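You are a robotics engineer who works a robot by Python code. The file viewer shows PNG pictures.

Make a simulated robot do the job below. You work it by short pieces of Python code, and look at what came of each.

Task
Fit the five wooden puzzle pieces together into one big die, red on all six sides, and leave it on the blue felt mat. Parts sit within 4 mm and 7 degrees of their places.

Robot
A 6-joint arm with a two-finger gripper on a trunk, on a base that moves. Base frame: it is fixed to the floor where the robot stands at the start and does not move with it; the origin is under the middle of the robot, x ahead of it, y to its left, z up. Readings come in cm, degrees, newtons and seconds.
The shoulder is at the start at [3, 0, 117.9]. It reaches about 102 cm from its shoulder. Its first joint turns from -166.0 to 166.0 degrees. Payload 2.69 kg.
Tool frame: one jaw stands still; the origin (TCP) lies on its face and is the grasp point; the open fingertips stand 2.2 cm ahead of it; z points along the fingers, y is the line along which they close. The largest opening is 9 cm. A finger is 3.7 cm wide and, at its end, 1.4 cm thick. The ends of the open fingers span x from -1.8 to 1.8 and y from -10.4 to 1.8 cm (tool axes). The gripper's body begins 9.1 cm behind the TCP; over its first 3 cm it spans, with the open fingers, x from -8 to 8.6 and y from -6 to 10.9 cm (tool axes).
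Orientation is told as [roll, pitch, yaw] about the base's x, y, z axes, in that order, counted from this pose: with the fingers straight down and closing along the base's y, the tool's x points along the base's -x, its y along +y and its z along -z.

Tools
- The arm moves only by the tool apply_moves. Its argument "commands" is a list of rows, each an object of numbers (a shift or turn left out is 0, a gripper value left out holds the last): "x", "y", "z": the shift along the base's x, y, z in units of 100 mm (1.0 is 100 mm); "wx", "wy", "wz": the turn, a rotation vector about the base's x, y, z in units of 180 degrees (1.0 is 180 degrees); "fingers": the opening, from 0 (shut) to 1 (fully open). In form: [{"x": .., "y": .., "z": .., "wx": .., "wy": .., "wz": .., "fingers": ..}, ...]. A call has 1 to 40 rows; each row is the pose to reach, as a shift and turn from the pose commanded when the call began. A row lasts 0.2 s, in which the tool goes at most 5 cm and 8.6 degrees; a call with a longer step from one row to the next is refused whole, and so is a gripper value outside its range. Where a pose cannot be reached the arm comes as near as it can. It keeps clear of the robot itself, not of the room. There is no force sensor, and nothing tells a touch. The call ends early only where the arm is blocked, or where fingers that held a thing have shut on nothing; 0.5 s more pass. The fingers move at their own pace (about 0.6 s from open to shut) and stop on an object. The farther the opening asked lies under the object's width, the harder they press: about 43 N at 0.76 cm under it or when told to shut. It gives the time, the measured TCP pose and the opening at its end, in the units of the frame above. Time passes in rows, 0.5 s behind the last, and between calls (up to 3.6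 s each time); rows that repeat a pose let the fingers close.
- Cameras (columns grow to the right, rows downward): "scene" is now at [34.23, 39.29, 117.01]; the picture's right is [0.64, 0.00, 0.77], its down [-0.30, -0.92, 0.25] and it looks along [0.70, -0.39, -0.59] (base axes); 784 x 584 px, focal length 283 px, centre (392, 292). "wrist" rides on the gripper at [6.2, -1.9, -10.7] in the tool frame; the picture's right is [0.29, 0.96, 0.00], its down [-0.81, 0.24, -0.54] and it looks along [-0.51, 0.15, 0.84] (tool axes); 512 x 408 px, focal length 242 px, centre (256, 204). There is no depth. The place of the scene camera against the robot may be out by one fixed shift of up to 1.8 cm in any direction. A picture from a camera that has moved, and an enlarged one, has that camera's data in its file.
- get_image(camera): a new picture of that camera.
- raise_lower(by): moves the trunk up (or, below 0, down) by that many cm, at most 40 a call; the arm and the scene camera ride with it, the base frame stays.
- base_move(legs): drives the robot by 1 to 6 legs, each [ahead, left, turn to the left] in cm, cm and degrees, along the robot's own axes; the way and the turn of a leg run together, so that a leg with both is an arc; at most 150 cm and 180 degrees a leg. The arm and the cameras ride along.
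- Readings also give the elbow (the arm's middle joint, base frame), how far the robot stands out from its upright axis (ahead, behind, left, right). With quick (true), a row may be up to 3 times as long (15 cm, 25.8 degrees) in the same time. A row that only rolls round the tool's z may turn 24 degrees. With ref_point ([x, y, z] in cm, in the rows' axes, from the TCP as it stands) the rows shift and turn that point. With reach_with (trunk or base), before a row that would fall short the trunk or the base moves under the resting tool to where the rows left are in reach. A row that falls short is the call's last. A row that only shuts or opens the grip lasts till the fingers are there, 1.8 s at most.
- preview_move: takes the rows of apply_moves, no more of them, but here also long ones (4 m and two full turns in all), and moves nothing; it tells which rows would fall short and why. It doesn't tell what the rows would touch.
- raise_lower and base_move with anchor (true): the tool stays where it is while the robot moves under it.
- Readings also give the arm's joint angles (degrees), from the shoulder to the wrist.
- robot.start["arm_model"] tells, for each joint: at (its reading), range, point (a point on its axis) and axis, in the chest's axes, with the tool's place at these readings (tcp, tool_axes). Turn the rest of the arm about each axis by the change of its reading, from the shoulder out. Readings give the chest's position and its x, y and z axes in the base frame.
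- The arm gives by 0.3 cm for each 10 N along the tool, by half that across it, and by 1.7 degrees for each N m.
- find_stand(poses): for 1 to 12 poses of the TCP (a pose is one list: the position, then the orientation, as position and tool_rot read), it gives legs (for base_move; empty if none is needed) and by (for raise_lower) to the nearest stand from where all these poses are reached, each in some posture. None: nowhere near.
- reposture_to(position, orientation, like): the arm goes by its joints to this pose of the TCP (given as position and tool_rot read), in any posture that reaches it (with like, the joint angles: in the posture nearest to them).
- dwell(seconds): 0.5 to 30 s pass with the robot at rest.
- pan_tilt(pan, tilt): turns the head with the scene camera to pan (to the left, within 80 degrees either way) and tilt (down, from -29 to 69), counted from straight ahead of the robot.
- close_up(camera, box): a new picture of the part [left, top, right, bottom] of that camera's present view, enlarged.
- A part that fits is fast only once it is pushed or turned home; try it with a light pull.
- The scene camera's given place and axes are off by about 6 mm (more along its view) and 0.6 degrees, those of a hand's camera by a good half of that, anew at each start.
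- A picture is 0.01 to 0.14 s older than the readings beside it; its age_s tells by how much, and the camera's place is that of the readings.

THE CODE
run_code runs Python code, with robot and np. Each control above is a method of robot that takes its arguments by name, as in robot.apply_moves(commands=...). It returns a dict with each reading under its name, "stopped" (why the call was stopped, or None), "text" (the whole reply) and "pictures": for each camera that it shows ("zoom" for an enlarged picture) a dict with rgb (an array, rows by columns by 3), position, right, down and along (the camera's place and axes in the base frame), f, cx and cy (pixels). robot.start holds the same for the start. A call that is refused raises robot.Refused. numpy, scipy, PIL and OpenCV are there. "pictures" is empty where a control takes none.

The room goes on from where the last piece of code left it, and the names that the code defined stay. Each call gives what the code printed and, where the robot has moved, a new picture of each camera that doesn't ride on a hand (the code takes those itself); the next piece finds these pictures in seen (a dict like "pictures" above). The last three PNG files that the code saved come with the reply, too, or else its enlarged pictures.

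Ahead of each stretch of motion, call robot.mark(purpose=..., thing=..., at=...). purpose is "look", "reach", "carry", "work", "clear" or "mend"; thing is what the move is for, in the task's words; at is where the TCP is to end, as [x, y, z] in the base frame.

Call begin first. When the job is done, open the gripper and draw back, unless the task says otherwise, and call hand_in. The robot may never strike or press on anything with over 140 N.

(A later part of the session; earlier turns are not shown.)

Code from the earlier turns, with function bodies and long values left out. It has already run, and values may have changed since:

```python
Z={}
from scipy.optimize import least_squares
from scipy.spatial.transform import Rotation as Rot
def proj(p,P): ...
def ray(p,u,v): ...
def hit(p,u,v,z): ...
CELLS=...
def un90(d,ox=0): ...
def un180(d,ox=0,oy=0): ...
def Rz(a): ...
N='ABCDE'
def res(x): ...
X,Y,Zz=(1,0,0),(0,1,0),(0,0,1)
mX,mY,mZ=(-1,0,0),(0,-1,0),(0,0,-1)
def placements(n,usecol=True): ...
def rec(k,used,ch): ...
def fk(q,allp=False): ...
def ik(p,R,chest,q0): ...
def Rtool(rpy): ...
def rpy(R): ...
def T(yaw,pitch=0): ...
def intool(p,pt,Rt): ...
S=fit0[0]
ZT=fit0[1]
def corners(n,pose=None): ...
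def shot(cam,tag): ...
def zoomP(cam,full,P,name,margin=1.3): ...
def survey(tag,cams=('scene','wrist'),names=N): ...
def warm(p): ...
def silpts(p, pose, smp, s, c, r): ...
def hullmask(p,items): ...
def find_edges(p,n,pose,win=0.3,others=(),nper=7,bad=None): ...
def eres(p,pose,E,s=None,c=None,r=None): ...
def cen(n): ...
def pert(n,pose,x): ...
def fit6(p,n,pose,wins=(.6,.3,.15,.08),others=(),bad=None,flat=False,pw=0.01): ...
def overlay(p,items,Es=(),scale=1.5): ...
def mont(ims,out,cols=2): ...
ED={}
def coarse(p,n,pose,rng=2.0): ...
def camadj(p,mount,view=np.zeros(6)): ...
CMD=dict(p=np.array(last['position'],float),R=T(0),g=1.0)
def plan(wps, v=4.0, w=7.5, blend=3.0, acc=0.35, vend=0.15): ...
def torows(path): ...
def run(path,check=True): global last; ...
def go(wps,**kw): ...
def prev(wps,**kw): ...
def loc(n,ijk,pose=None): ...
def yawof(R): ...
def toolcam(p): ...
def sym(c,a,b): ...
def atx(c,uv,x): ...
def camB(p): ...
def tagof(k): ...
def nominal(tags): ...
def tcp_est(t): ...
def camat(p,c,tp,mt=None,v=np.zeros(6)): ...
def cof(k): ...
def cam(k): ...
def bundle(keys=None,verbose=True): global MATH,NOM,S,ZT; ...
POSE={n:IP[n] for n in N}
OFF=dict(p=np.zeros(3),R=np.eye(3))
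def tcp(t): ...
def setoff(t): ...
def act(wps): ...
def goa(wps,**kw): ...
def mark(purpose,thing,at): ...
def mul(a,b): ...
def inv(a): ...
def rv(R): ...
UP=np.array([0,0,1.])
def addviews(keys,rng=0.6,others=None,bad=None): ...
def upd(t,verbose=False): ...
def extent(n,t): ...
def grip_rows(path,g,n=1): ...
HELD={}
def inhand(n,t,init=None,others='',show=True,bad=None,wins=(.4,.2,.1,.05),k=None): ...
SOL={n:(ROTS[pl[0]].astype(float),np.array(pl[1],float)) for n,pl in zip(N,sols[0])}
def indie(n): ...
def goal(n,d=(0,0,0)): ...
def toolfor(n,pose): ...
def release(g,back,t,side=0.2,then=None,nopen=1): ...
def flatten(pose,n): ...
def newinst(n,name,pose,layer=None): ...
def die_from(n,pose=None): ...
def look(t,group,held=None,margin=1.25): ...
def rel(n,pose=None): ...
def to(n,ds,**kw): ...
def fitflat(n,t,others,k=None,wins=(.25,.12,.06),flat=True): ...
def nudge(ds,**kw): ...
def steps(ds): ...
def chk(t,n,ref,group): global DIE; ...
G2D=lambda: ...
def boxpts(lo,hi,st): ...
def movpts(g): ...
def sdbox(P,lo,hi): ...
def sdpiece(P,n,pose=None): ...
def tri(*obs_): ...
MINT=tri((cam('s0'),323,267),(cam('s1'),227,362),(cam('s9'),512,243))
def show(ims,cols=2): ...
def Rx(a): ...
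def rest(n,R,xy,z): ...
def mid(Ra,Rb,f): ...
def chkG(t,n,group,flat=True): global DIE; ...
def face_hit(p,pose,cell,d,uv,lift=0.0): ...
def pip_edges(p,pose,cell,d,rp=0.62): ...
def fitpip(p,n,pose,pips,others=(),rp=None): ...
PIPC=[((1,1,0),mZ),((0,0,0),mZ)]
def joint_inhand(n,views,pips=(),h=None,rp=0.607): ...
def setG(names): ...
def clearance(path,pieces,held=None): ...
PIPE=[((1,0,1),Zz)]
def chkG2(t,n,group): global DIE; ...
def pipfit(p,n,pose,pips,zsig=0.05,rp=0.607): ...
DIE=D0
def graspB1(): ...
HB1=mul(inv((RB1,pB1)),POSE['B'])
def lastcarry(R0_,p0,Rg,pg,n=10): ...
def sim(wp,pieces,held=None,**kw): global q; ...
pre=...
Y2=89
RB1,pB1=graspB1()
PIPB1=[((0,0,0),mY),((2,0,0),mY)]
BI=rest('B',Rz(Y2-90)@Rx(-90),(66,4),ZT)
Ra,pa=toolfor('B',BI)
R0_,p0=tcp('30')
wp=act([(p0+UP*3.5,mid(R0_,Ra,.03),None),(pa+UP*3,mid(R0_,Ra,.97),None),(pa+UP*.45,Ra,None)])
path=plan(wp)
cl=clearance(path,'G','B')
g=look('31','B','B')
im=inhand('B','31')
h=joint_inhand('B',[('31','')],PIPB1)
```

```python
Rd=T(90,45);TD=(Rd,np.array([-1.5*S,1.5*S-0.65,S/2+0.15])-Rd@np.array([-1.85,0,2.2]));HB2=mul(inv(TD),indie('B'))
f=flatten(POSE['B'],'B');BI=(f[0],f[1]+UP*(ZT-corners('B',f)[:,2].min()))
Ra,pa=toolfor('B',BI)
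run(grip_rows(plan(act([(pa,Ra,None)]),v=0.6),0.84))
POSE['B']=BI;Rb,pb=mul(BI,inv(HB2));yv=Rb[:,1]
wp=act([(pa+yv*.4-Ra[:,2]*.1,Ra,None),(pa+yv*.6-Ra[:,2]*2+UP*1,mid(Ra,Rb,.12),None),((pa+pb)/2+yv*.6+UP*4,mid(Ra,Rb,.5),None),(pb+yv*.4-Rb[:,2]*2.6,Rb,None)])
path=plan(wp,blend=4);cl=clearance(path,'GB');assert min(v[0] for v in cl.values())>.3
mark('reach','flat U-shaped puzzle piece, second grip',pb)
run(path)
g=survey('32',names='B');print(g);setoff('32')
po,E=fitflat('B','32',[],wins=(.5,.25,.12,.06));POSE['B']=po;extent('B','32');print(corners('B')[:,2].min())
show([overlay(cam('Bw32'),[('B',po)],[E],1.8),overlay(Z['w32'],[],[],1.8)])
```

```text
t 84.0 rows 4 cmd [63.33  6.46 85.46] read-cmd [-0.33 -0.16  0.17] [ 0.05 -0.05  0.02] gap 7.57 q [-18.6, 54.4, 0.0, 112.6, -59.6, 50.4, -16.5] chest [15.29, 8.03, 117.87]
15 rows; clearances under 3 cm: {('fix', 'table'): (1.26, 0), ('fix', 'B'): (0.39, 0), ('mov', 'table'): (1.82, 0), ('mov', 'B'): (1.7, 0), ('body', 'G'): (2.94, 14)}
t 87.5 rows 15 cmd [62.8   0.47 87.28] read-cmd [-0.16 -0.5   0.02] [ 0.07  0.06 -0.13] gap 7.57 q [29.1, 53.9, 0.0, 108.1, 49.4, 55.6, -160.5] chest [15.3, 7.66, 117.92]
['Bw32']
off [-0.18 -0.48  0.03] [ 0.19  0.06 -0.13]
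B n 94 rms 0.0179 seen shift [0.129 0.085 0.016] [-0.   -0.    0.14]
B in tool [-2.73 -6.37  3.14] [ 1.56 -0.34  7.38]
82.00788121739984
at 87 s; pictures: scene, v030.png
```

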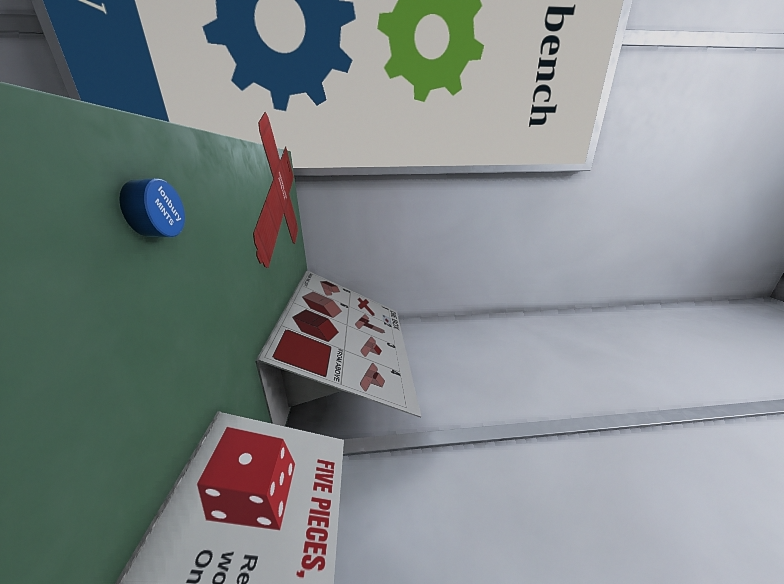

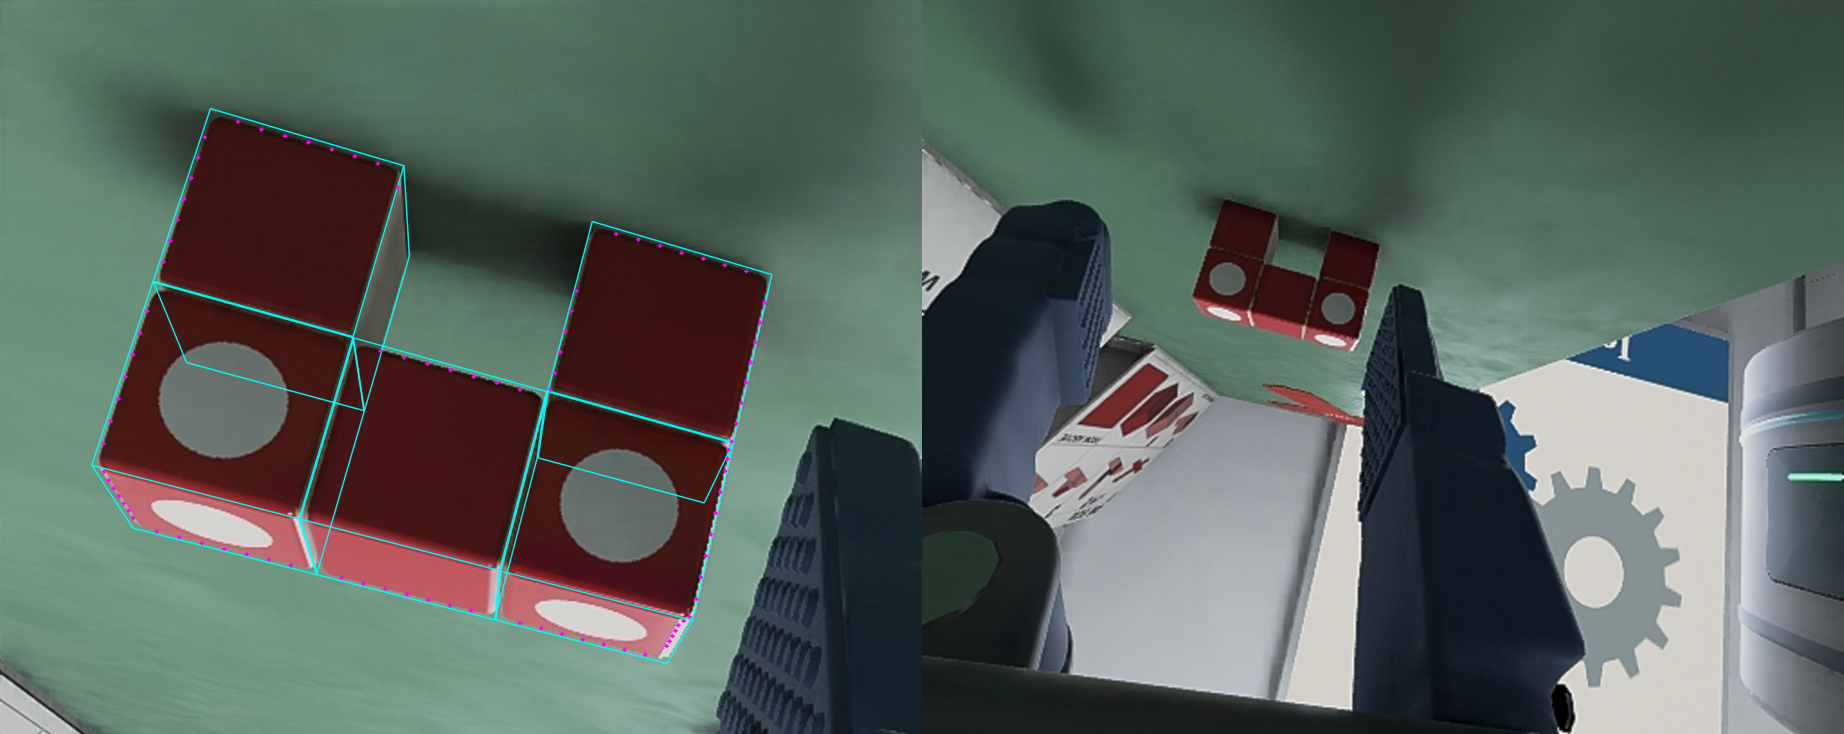

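```python
Rb,pb=mul(POSE['B'],inv(HB2))
run(grip_rows(plan(act([(pb+Rb[:,1]*.15+np.array([0,-.08,0]),Rb,0.77)]),v=1.5),0.6))
g=survey('33',names='B');print(g);extent('B','33')
im=inhand('B','33');setoff('33');PIPB=[((0,0,0),mZ),((2,0,0),mZ)];h=joint_inhand('B',[('33','')],PIPB);print(rv(h[0]@HB2[0].T));extent('B','33');show([im,overlay(Z['w33'],[],[],2)])
d=mul(indie('B'),inv(HELD['B']));print('finger corner in die',d[0]@[-1.85,0,2.2]+d[1],rpy(d[0]))
```

```text
t 90.3 rows 6 cmd [63.05  2.51 85.57] read-cmd [-0.32 -0.29  0.14] [ 0.09 -0.08 -0.48] gap 5.89 q [26.7, 55.3, 0.0, 109.0, 52.9, 53.1, -162.7] chest [15.28, 7.69, 117.92]
['Bw33']
B in tool [-2.35 -6.23  0.43] [ 1.9  -0.22  4.7 ]
B n 92 rms 0.015 rot in tool [-0.25 44.95 -0.07] world tilt [0.09 0.03] lowest 81.97
B in tool [-2.41 -5.98  0.55] [1.83 0.04 4.81]
off [-0.27 -0.34  0.09] [ 0.11 -0.05 -0.41]
joint rms 0.0125 145 centre in tool [-0.427 -2.973  2.526]
[-0.33376358 -0.11287233  0.01537178]
B in tool [-2.4  -5.98  0.53] [1.83 0.04 4.81]
finger corner in die [-2.974738    2.42065619  1.208059  ] [-0.31867618 45.11291449 90.02131596]
at 90 s; pictures: scene, v031.png
```

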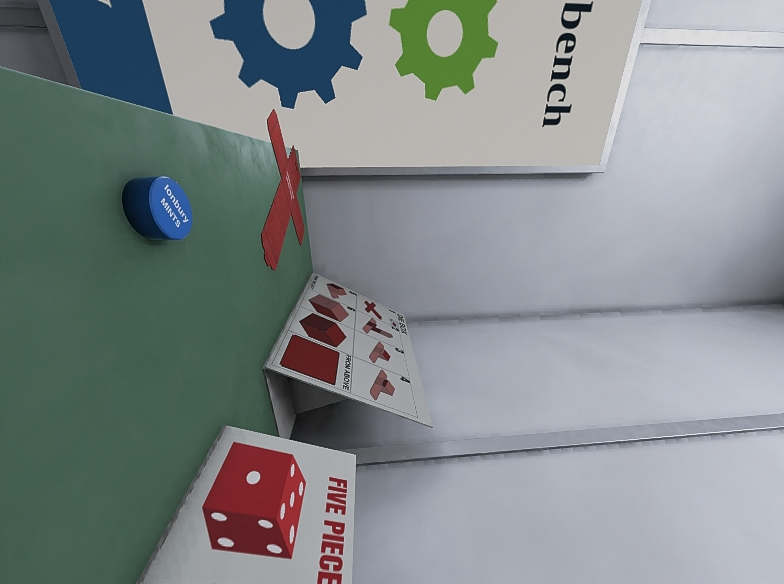

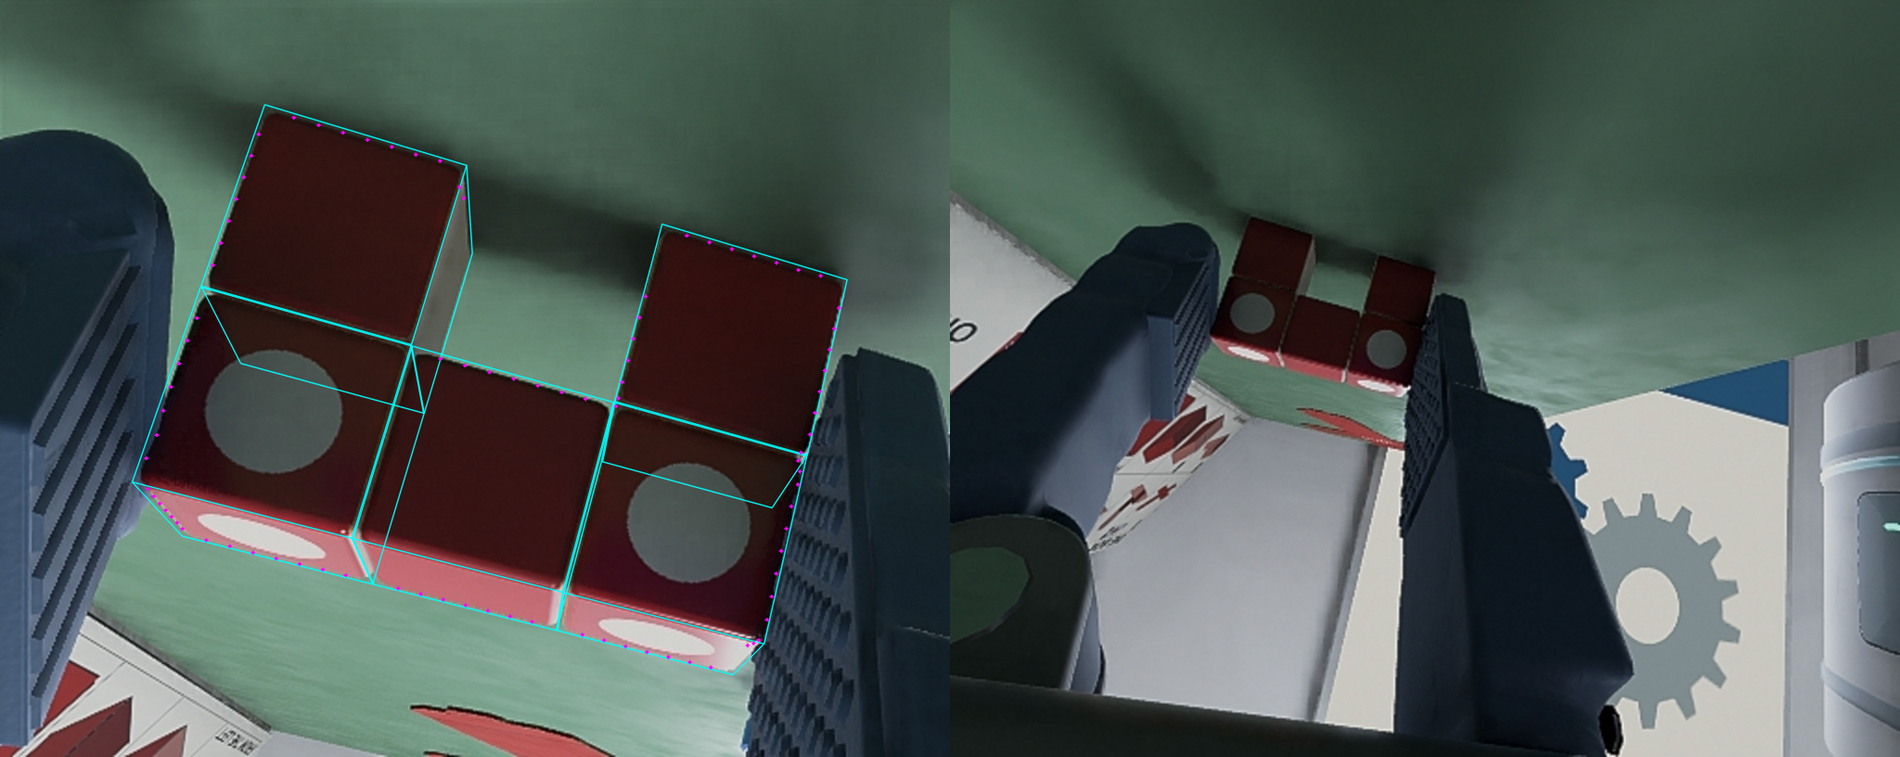

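```python
def torows(path):
    rows=[];wl=np.zeros(3)
    for p,R,g in path:
        d=(p-CMD['p'])/10;w=Rot.from_matrix(R@CMD['R'].T).as_rotvec()/np.pi
        if np.linalg.norm(w)>1e-6:
            w2=w-2*w/np.linalg.norm(w)
            if np.linalg.norm(w2-wl)<np.linalg.norm(w-wl): w=w2
        wl=w
        rows.append(dict(x=float(d[0]),y=float(d[1]),z=float(d[2]),wx=float(w[0]),wy=float(w[1]),wz=float(w[2]),fingers=float(np.clip(g,0,1))))
    return rows
R0_,p0=tcp('33');Rg,pg=toolfor('B',goal('B',(0,2.7,.7)))
wp=act(lastcarry(R0_,p0,Rg,pg));path=plan(wp,w=8.3);cl=clearance(path,'G','B')
print(robot.preview_move(commands=torows(path))['text'])
```

```text
35 rows; clearances under 3 cm: {('fix', 'table'): (2.25, 0), ('mov', 'table'): (2.35, 0), ('held', 'table'): (1.43, 0), ('held', 'G'): (0.7, 34), ('fix', 'G'): (2.15, 34), ('mov', 'G'): (2.3, 34)}
every row is in reach
at 90 s; pictures: scene
```

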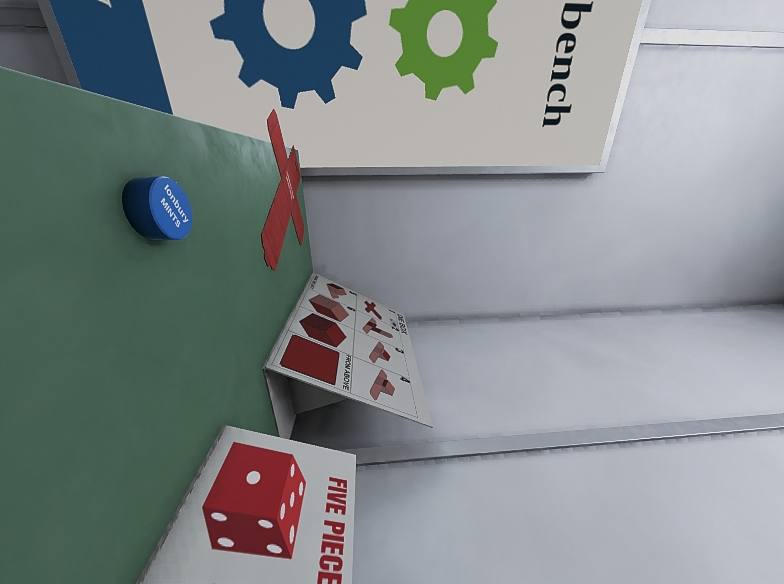

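```python
mark('carry','flat U-shaped puzzle piece onto the die',toolfor('B',goal('B'))[1])
run(path)
g=look('34','ABCDE','B');setoff('34')
h=joint_inhand('B',[('34','G')],PIPB);print(rv(h[0]@HB2[0].T))
pc=pipfit(cam('Gw34'),'C',goal('C'),PIPC,1);pe=pipfit(cam('Gw34'),'E',goal('E'),PIPE,1)
rel('B');rel('C',pc);rel('E',pe)
show([overlay(cam('Gw34'),[('B',POSE['B']),('C',pc)],[],2),overlay(Z['w34'],[],[],2)])
```

```text
t 97.6 rows 35 cmd [ 56.24 -22.71  90.02] read-cmd [-0.2  -0.34  0.09] [0.02 0.06 0.11] gap 5.89 q [55.8, 44.2, 0.0, 132.2, 120.0, 43.4, 4.5] chest [15.18, 7.61, 117.88]
['Aw34', 'Bw34', 'Cw34', 'Dw34', 'Ew34']
off [-0.19 -0.31  0.11] [0.06 0.01 0.16]
joint rms 0.0096 118 centre in tool [-0.426 -2.976  2.52 ]
[-0.16417831 -0.19610432  0.14093963]
C pip fit [-0.004  0.01  -0.16 ] -0.92 0.0029 [24, 24]
E pip fit [-0.027  0.059 -0.12 ] 0.0 0.0024 [24]
B off its place (i,j,k) [0.048 2.661 0.722] deg [ 0.15 -0.16  0.61]
C off its place (i,j,k) [ 0.01   0.004 -0.16 ] deg [-0.    0.   -0.92]
E off its place (i,j,k) [ 0.059  0.027 -0.12 ] deg [ 0. -0.  0.]
at 98 s; pictures: scene, v032.png
```

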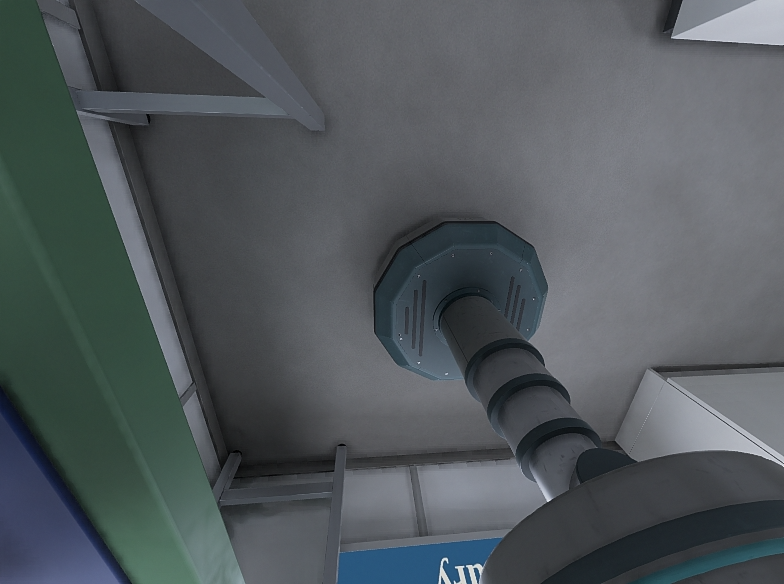

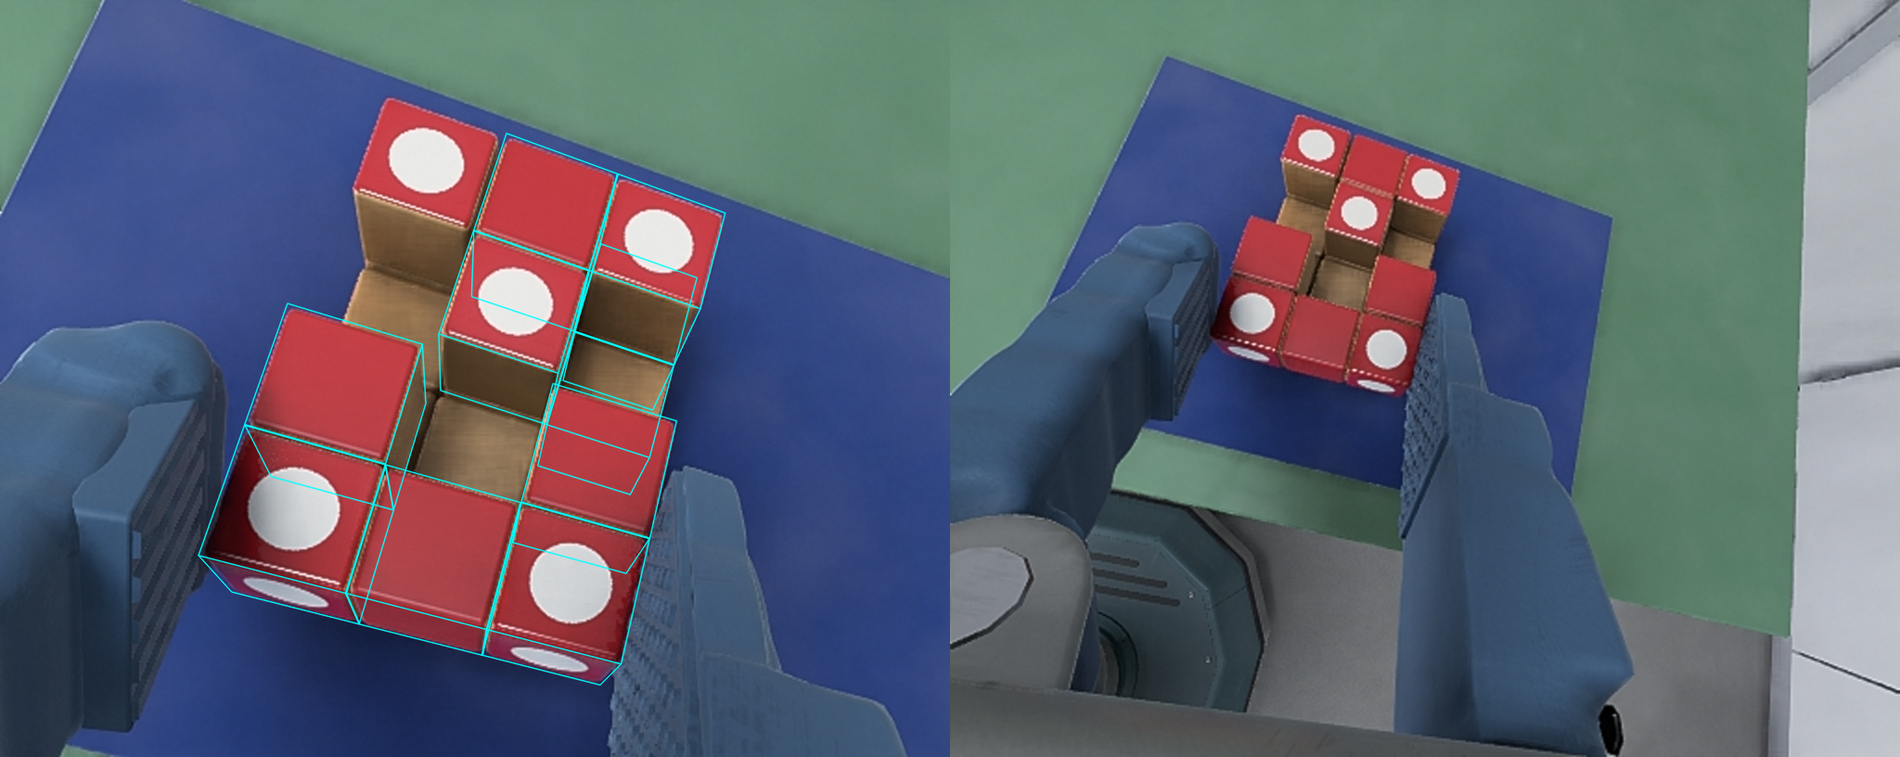

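```python
DIE0=DIE
def refC(t):
    global DIE
    pc=pipfit(cam('Gw'+t),'C',POSE['C'],PIPC,1);POSE['C']=pc;d=die_from('C',pc);DIE=(Rz(0.45)@d[0],d[1])
    pe=pipfit(cam('Gw'+t),'E',goal('E'),PIPE,1);rel('E',pe);print('die',DIE[1].round(3),round(yawof(DIE[0]),2));return rel('B')
refC('34')
mark('work','slide the flat U-shaped piece into the die',toolfor('B',goal('B'))[1])
to('B',[(0,2.5,.35),(0,2.15,.25)],v=0.6,blend=.2)
def chkB(t):
    g=look(t,'ABCDE','B');setoff(t);out=refC(t)
    pb_=pipfit(cam('Gw'+t),'B',POSE['B'],PIPB,1)
    show([overlay(cam('Gw'+t),[],[],2)],1);return out
d,w_=chkB('35')
```

```text
C pip fit [-0.004  0.01  -0.16 ] -0.92 0.0029 [24, 24]
E pip fit [-0.063  0.045  0.047] -0.0 0.0025 [24]
E off its place (i,j,k) [0.044 0.064 0.047] deg [-0.  0. -0.]
die [ 61.353 -20.02   85.173] 89.61
B off its place (i,j,k) [-0.012  2.676  0.883] deg [ 0.15 -0.16  1.07]
t 98.7 rows 4 cmd [ 56.7  -22.66  89.39] read-cmd [-0.18 -0.23  0.13] [0.47 0.11 0.37] gap 5.89 q [54.8, 45.3, 0.0, 131.9, 122.6, 43.5, 3.6] chest [15.19, 7.63, 117.88]
['Aw35', 'Bw35', 'Cw35', 'Dw35', 'Ew35']
off [-0.2  -0.24  0.07] [0.4  0.23 0.23]
C pip fit [-0.027  0.013  0.068] -0.02 0.0032 [24, 24]
E pip fit [-0.052  0.048  0.038] 0.0 0.0017 [24]
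E off its place (i,j,k) [0.048 0.053 0.038] deg [ 0. -0.  0.]
die [ 61.327 -20.007  85.241] 89.59
B off its place (i,j,k) [0.068 2.141 0.158] deg [ 0.22 -0.34  0.09]
B pip fit [-0.011 -0.003  0.032] 0.05 0.0019 [24, 24]
at 99 s; pictures: scene, v033.png
```

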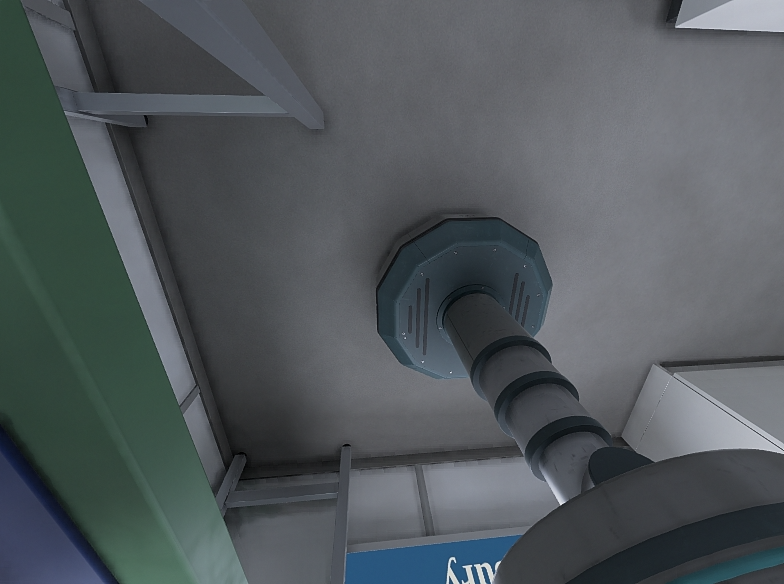

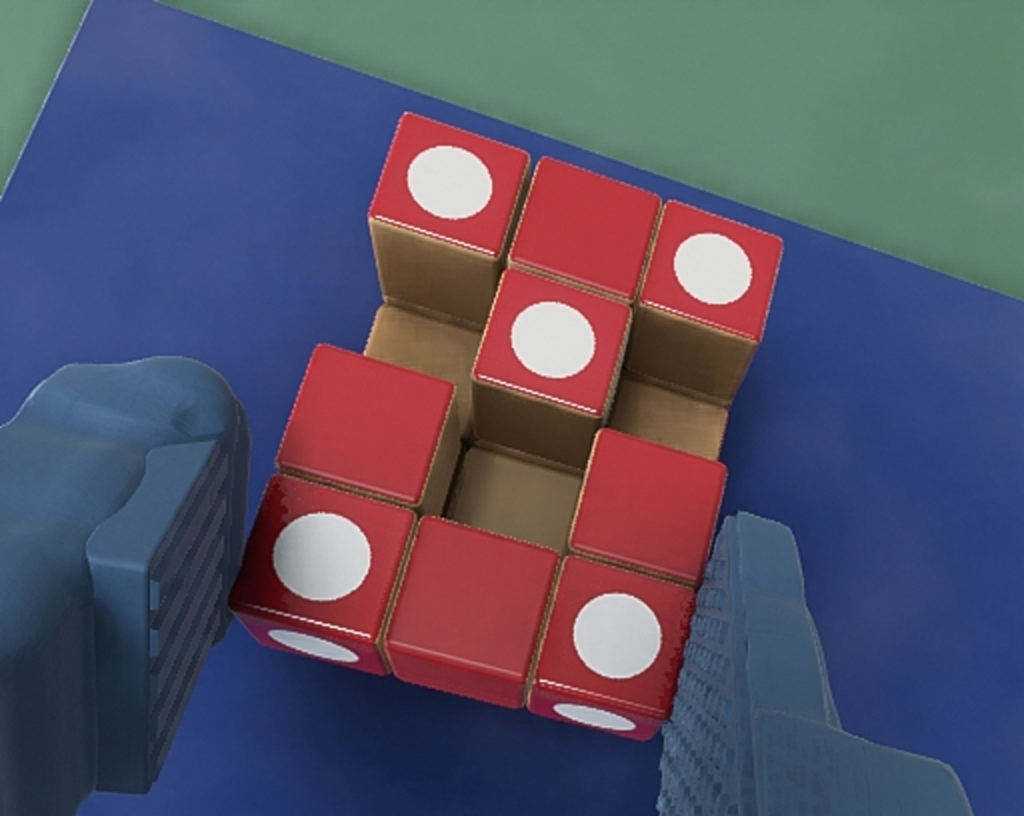

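```python
steps([(-.06,-.03,0),(-.065,-.15,0),(-.065,-.32,0)])
d,w_=chkB('36')
```

```text
t 99.6 rows 3 cmd [ 57.02 -22.73  89.39] read-cmd [-0.11 -0.21  0.03] [0.4  0.11 0.2 ] gap 5.89 q [54.4, 45.3, 0.0, 131.5, 122.8, 43.3, 4.0] chest [15.19, 7.64, 117.88]
['Aw36', 'Bw36', 'Cw36', 'Dw36', 'Ew36']
off [-0.14 -0.22  0.06] [0.37 0.2  0.21]
C pip fit [ 0.046 -0.006  0.003] 0.1 0.0029 [24, 24]
E pip fit [-0.069  0.039  0.065] -0.0 0.0018 [24]
E off its place (i,j,k) [0.039 0.069 0.065] deg [-0.  0. -0.]
die [ 61.371 -20.014  85.243] 89.69
B off its place (i,j,k) [0.031 1.804 0.145] deg [ 0.19 -0.31 -0.03]
B pip fit [-0.011 -0.004  0.034] 0.04 0.0018 [24, 24]
at 100 s; pictures: scene, v034.png
```

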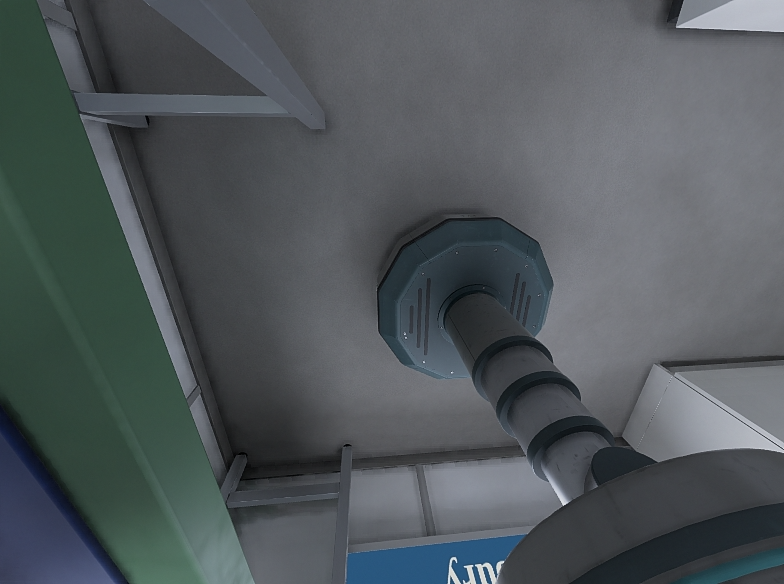

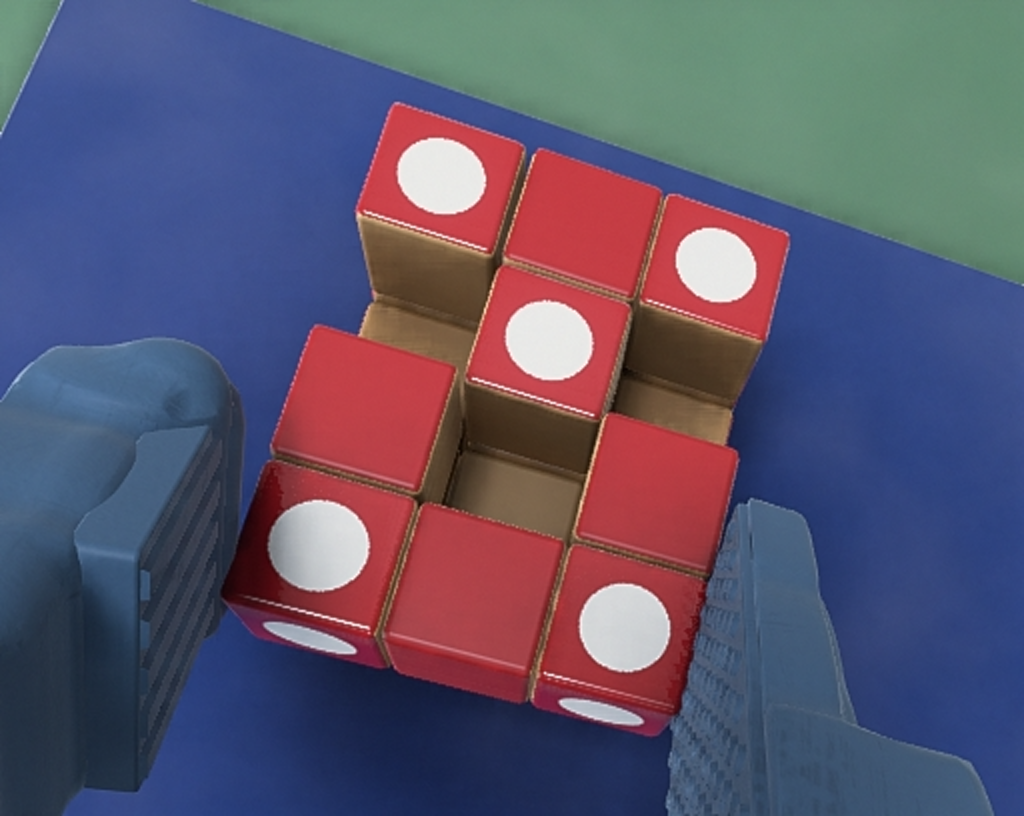

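```python
steps([(-.02,-.2,0),(-.03,-.55,0),(-.03,-1.0,0),(-.03,-1.4,0),(-.03,-1.58,0)])
d,w_=chkB('37')
```

```text
t 100.8 rows 5 cmd [ 58.6  -22.77  89.39] read-cmd [-0.19 -0.1   0.22] [0.47 0.11 0.27] gap 5.89 q [52.6, 45.6, 0.0, 130.0, 123.6, 42.6, 5.4] chest [15.19, 7.63, 117.88]
['Aw37', 'Bw37', 'Cw37', 'Dw37', 'Ew37']
off [-0.18 -0.13  0.17] [0.38 0.18 0.22]
C pip fit [0.022 0.067 0.084] -0.01 0.0025 [24, 24]
E pip fit [-0.065  0.018  0.052] -0.0 0.0017 [24]
E off its place (i,j,k) [0.018 0.065 0.052] deg [-0.  0. -0.]
die [ 61.393 -19.947  85.327] 89.68
B off its place (i,j,k) [0.024 0.283 0.168] deg [ 0.16 -0.31 -0.02]
B pip fit [-0.01  -0.003  0.032] 0.06 0.0015 [24, 24]
at 101 s; pictures: scene, v035.png
```

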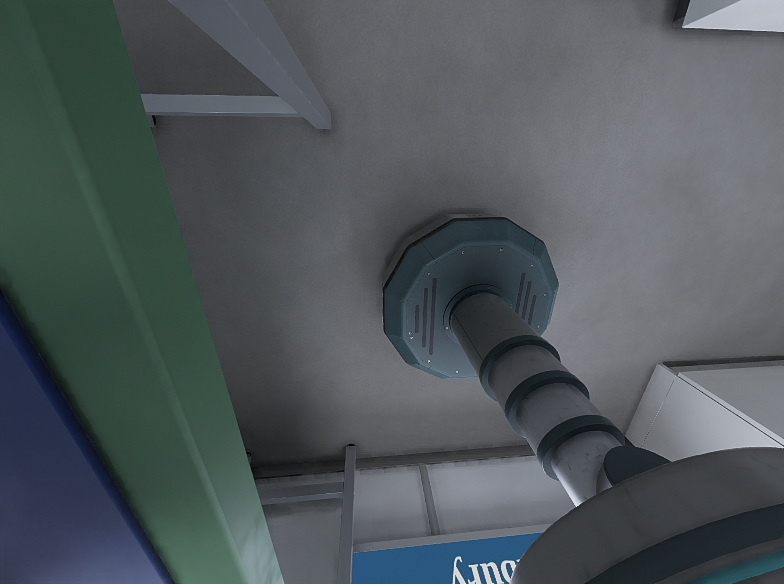

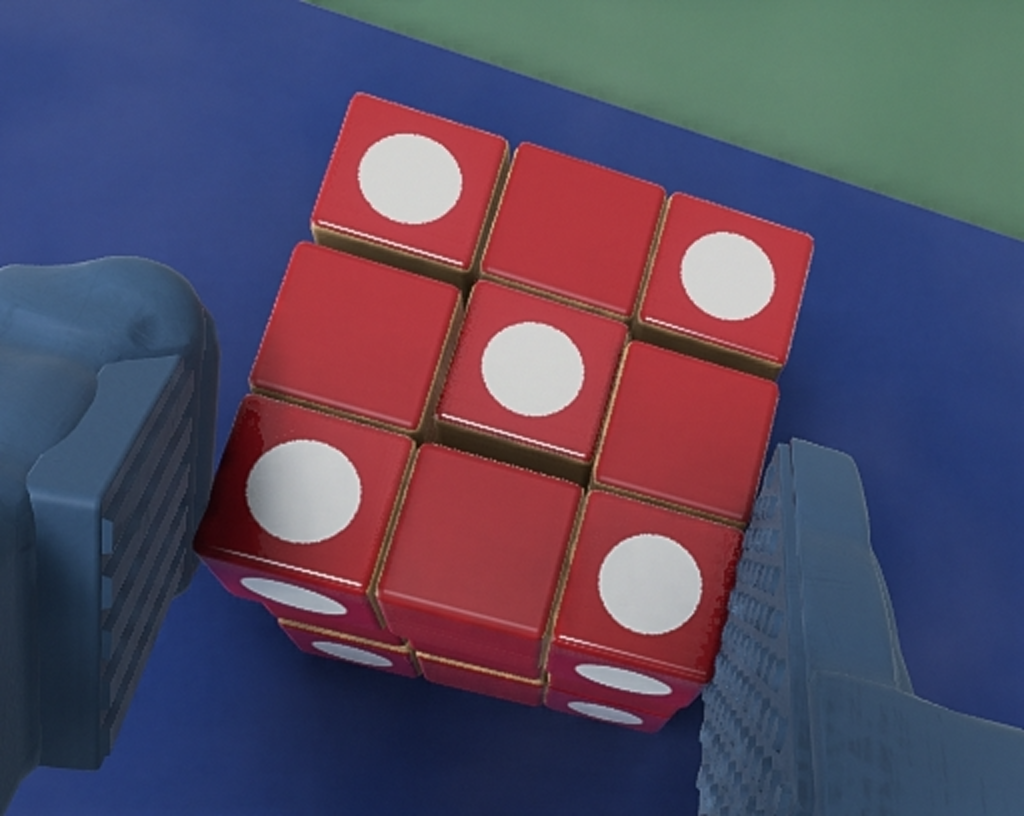

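```python
steps([(0,-.15,-.03),(0,-.27,-.08),(0,-.27,-.22)])
d,w_=chkB('38')
```

```text
t 101.8 rows 3 cmd [ 58.87 -22.77  89.17] read-cmd [-0.18 -0.22  0.02] [0.4  0.11 0.3 ] gap 5.89 q [52.2, 46.0, 0.0, 129.7, 123.9, 42.6, 5.4] chest [15.18, 7.64, 117.88]
['Aw38', 'Bw38', 'Cw38', 'Dw38', 'Ew38']
off [-0.18 -0.19  0.08] [0.35 0.17 0.28]
C pip fit [-0.045 -0.064 -0.1  ] 0.35 0.0019 [24, 24]
E pip fit [-0.033  0.002  0.038] -0.0 0.0018 [24]
E off its place (i,j,k) [0.002 0.033 0.038] deg [-0.  0. -0.]
die [ 61.34  -20.018  85.228] 90.03
B off its place (i,j,k) [ 0.042 -0.035 -0.039] deg [ 0.15 -0.29 -0.3 ]
B pip fit [-0.012 -0.003  0.035] 0.07 0.0016 [24, 24]
at 102 s; pictures: scene, v036.png
```

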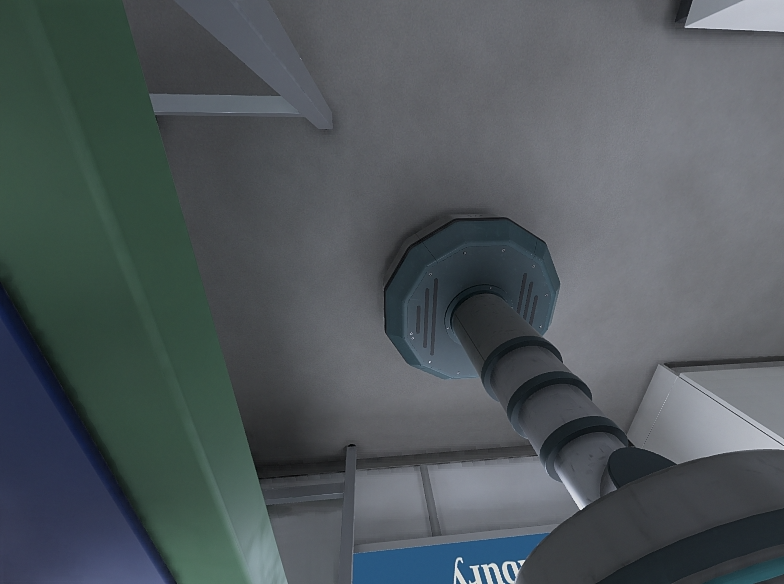

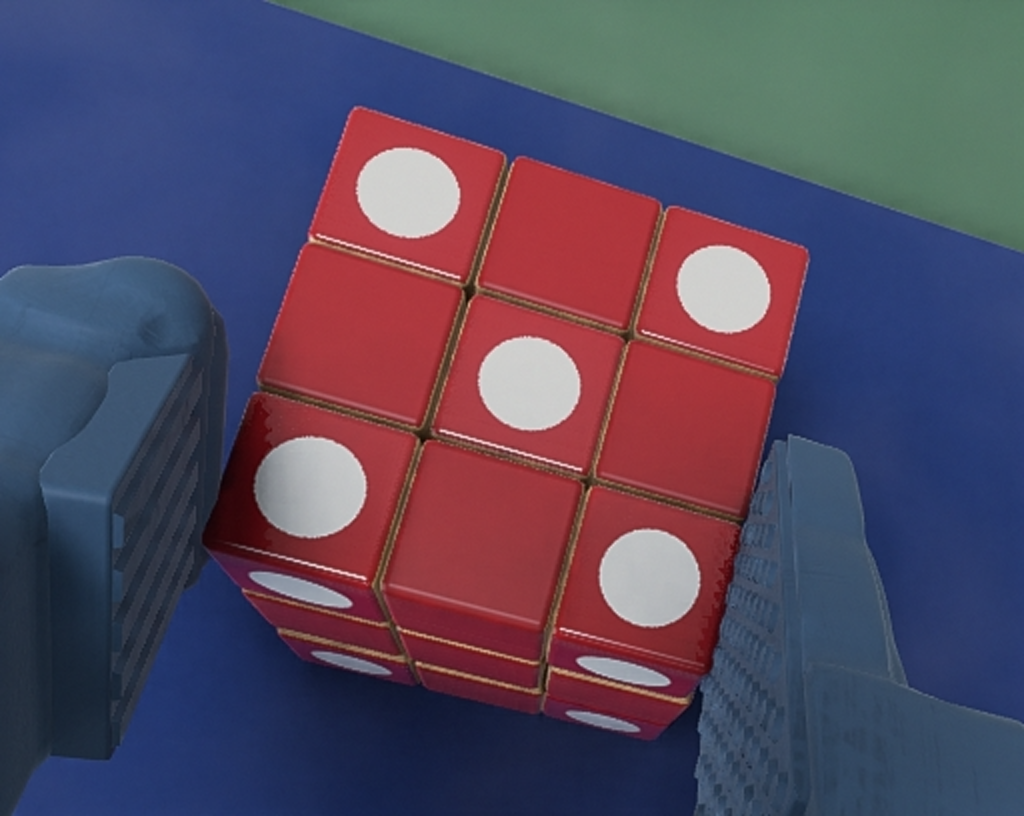

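```python
R,p=tcp('38');c0=CMD['p'];Rc=CMD['R'];yv=R[:,1];zv=R[:,2]
end=c0-zv*14+yv*8+UP*1
g0=CMD['g'];CMD['g']=0.86
path=[(c0,Rc,.86),(c0+yv*.2,Rc,.86)]+plan([(c0+yv*.3-zv*.1,None,None),(c0+yv*.6-zv*2.5+UP*1,None,1.0),(end,None,1.0)],v=3.5,blend=1.5)
CMD['g']=g0
setG('ABCDE');POSE['G']=mul(DIE,inv(G2D()));cl=clearance(path[2:],'G');txt=robot.preview_move(commands=torows(path))['text'];print(txt)
assert 'every row' in txt and min(v[0] for v in cl.values())>.25
mark('clear','finished die on the blue felt mat',end+OFF['p'])
run(path)
g=look('39','G');setoff('39')
show([overlay(cam('Gw39'),[],[],2),overlay(Z['w39'],[],[],2)])
```

```text
8 rows; clearances under 3 cm: {('fix', 'G'): (0.31, 0), ('mov', 'G'): (2.49, 0)}
every row is in reach
t 104.4 rows 10 cmd [ 48.96 -30.81 100.02] read-cmd [-0.17 -0.22  0.13] [ 0.11 -0.19  0.31] gap 8.89 q [70.4, 30.9, 0.0, 128.6, 88.2, 42.2, 29.3] chest [15.07, 7.62, 117.65]
['A39', 'D39', 'Aw39', 'Bw39', 'Cw39', 'Dw39', 'Ew39']
off [-0.2  -0.26  0.14] [ 0.03 -0.2   0.24]
at 104 s; pictures: scene, v037.png
```

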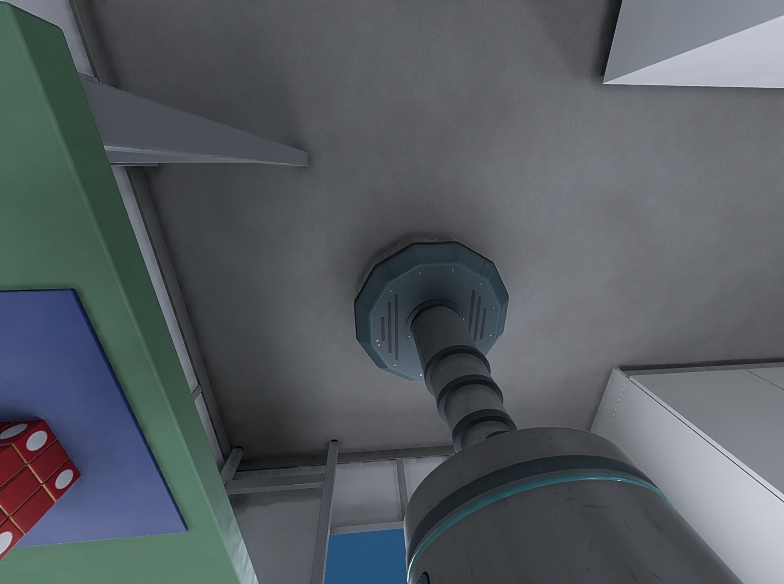

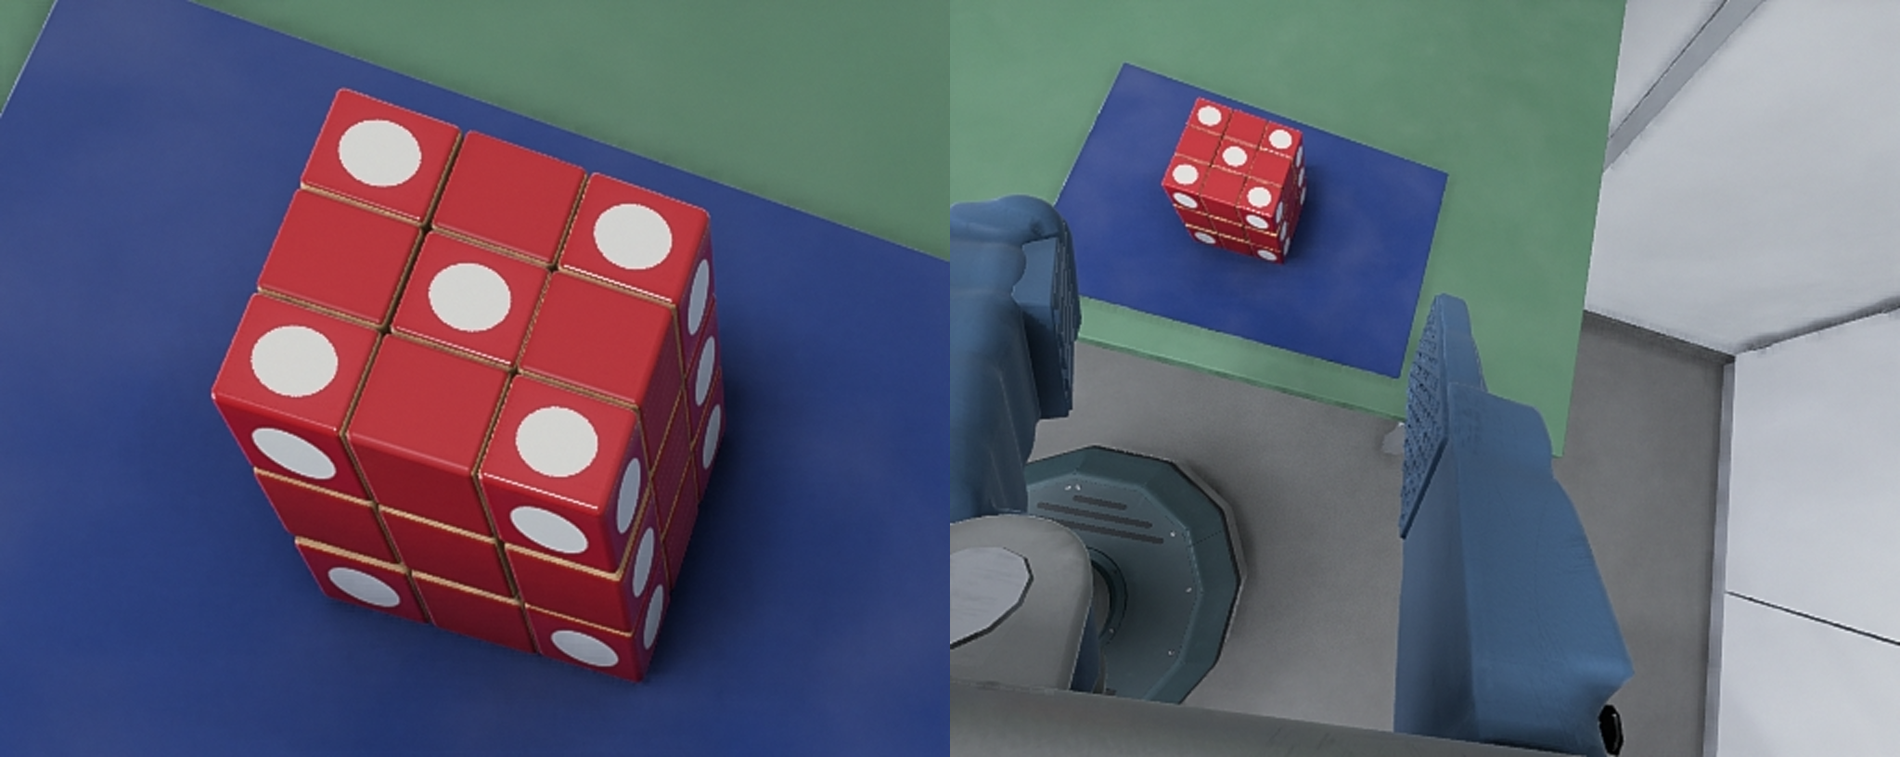

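```python
p=cam('Gw39');po,E=fitflat('G','39',[]);own={tuple((SOL[n][0]@np.array(c)+SOL[n][1]+1).round().astype(int)):n for n in N for c in CELLS[n]}
pips=[((i,j,2),Zz) for i,j in[(0,0),(2,0),(1,1),(0,2),(2,2)]]+[((i,2,k),Y) for i in(0,2) for k in(0,2)]+[((0,j,k),mX) for j in(0,2) for k in range(3)]
for cell,d in pips:
    uv=pip_edges(p,po,cell,d)
    if len(uv)<8: print(own[cell],cell,d,'too few points');continue
    Q=face_hit(p,po,cell,d,uv);nrm=po[0]@np.array(d,float)
    c=least_squares(lambda x:np.r_[np.linalg.norm(Q-x,axis=1)-.607,10*x@nrm],np.zeros(3),loss='soft_l1',f_scale=.02).x
    v=ray(p,*uv.mean(0));print(own[cell],cell,d,'offset across the view, mm',round(10*np.linalg.norm(c-v*(c@v)),2))
print('die centre',mul(po,G2D())[1].round(1))
print('mint now',hit(cam('s32'),163,207,MINT[2]+.2).round(1),'was',MINT.round(1),'sign foot',hit(cam('s32'),219,411,ZT).round(1))
```

```text
G n 108 rms 0.0161 seen shift [-0.103  0.021  0.184] [-0.    0.   -0.22]
C (0, 0, 2) (0, 0, 1) offset across the view, mm 0.17
E (2, 0, 2) (0, 0, 1) offset across the view, mm 0.11
C (1, 1, 2) (0, 0, 1) offset across the view, mm 0.14
B (0, 2, 2) (0, 0, 1) offset across the view, mm 0.77
B (2, 2, 2) (0, 0, 1) offset across the view, mm 0.42
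D (0, 2, 0) (0, 1, 0) offset across the view, mm 0.16
B (0, 2, 2) (0, 1, 0) offset across the view, mm 0.67
A (2, 2, 0) (0, 1, 0) offset across the view, mm 0.61
B (2, 2, 2) (0, 1, 0) offset across the view, mm 0.51
D (0, 0, 0) (-1, 0, 0) offset across the view, mm 0.03
C (0, 0, 1) (-1, 0, 0) offset across the view, mm 0.15
C (0, 0, 2) (-1, 0, 0) offset across the view, mm 0.15
D (0, 2, 0) (-1, 0, 0) offset across the view, mm 0.18
D (0, 2, 1) (-1, 0, 0) offset across the view, mm 0.05
B (0, 2, 2) (-1, 0, 0) offset across the view, mm 0.58
die centre [ 61.2 -20.   85.4]
mint now [57.8 26.  83.8] was [57.8 26.6 83.6] sign foot [80.8 26.9 82. ]
at 104 s; pictures: none, as the robot has not moved
```

Request:
hand_in()

```text
Handed in.
```

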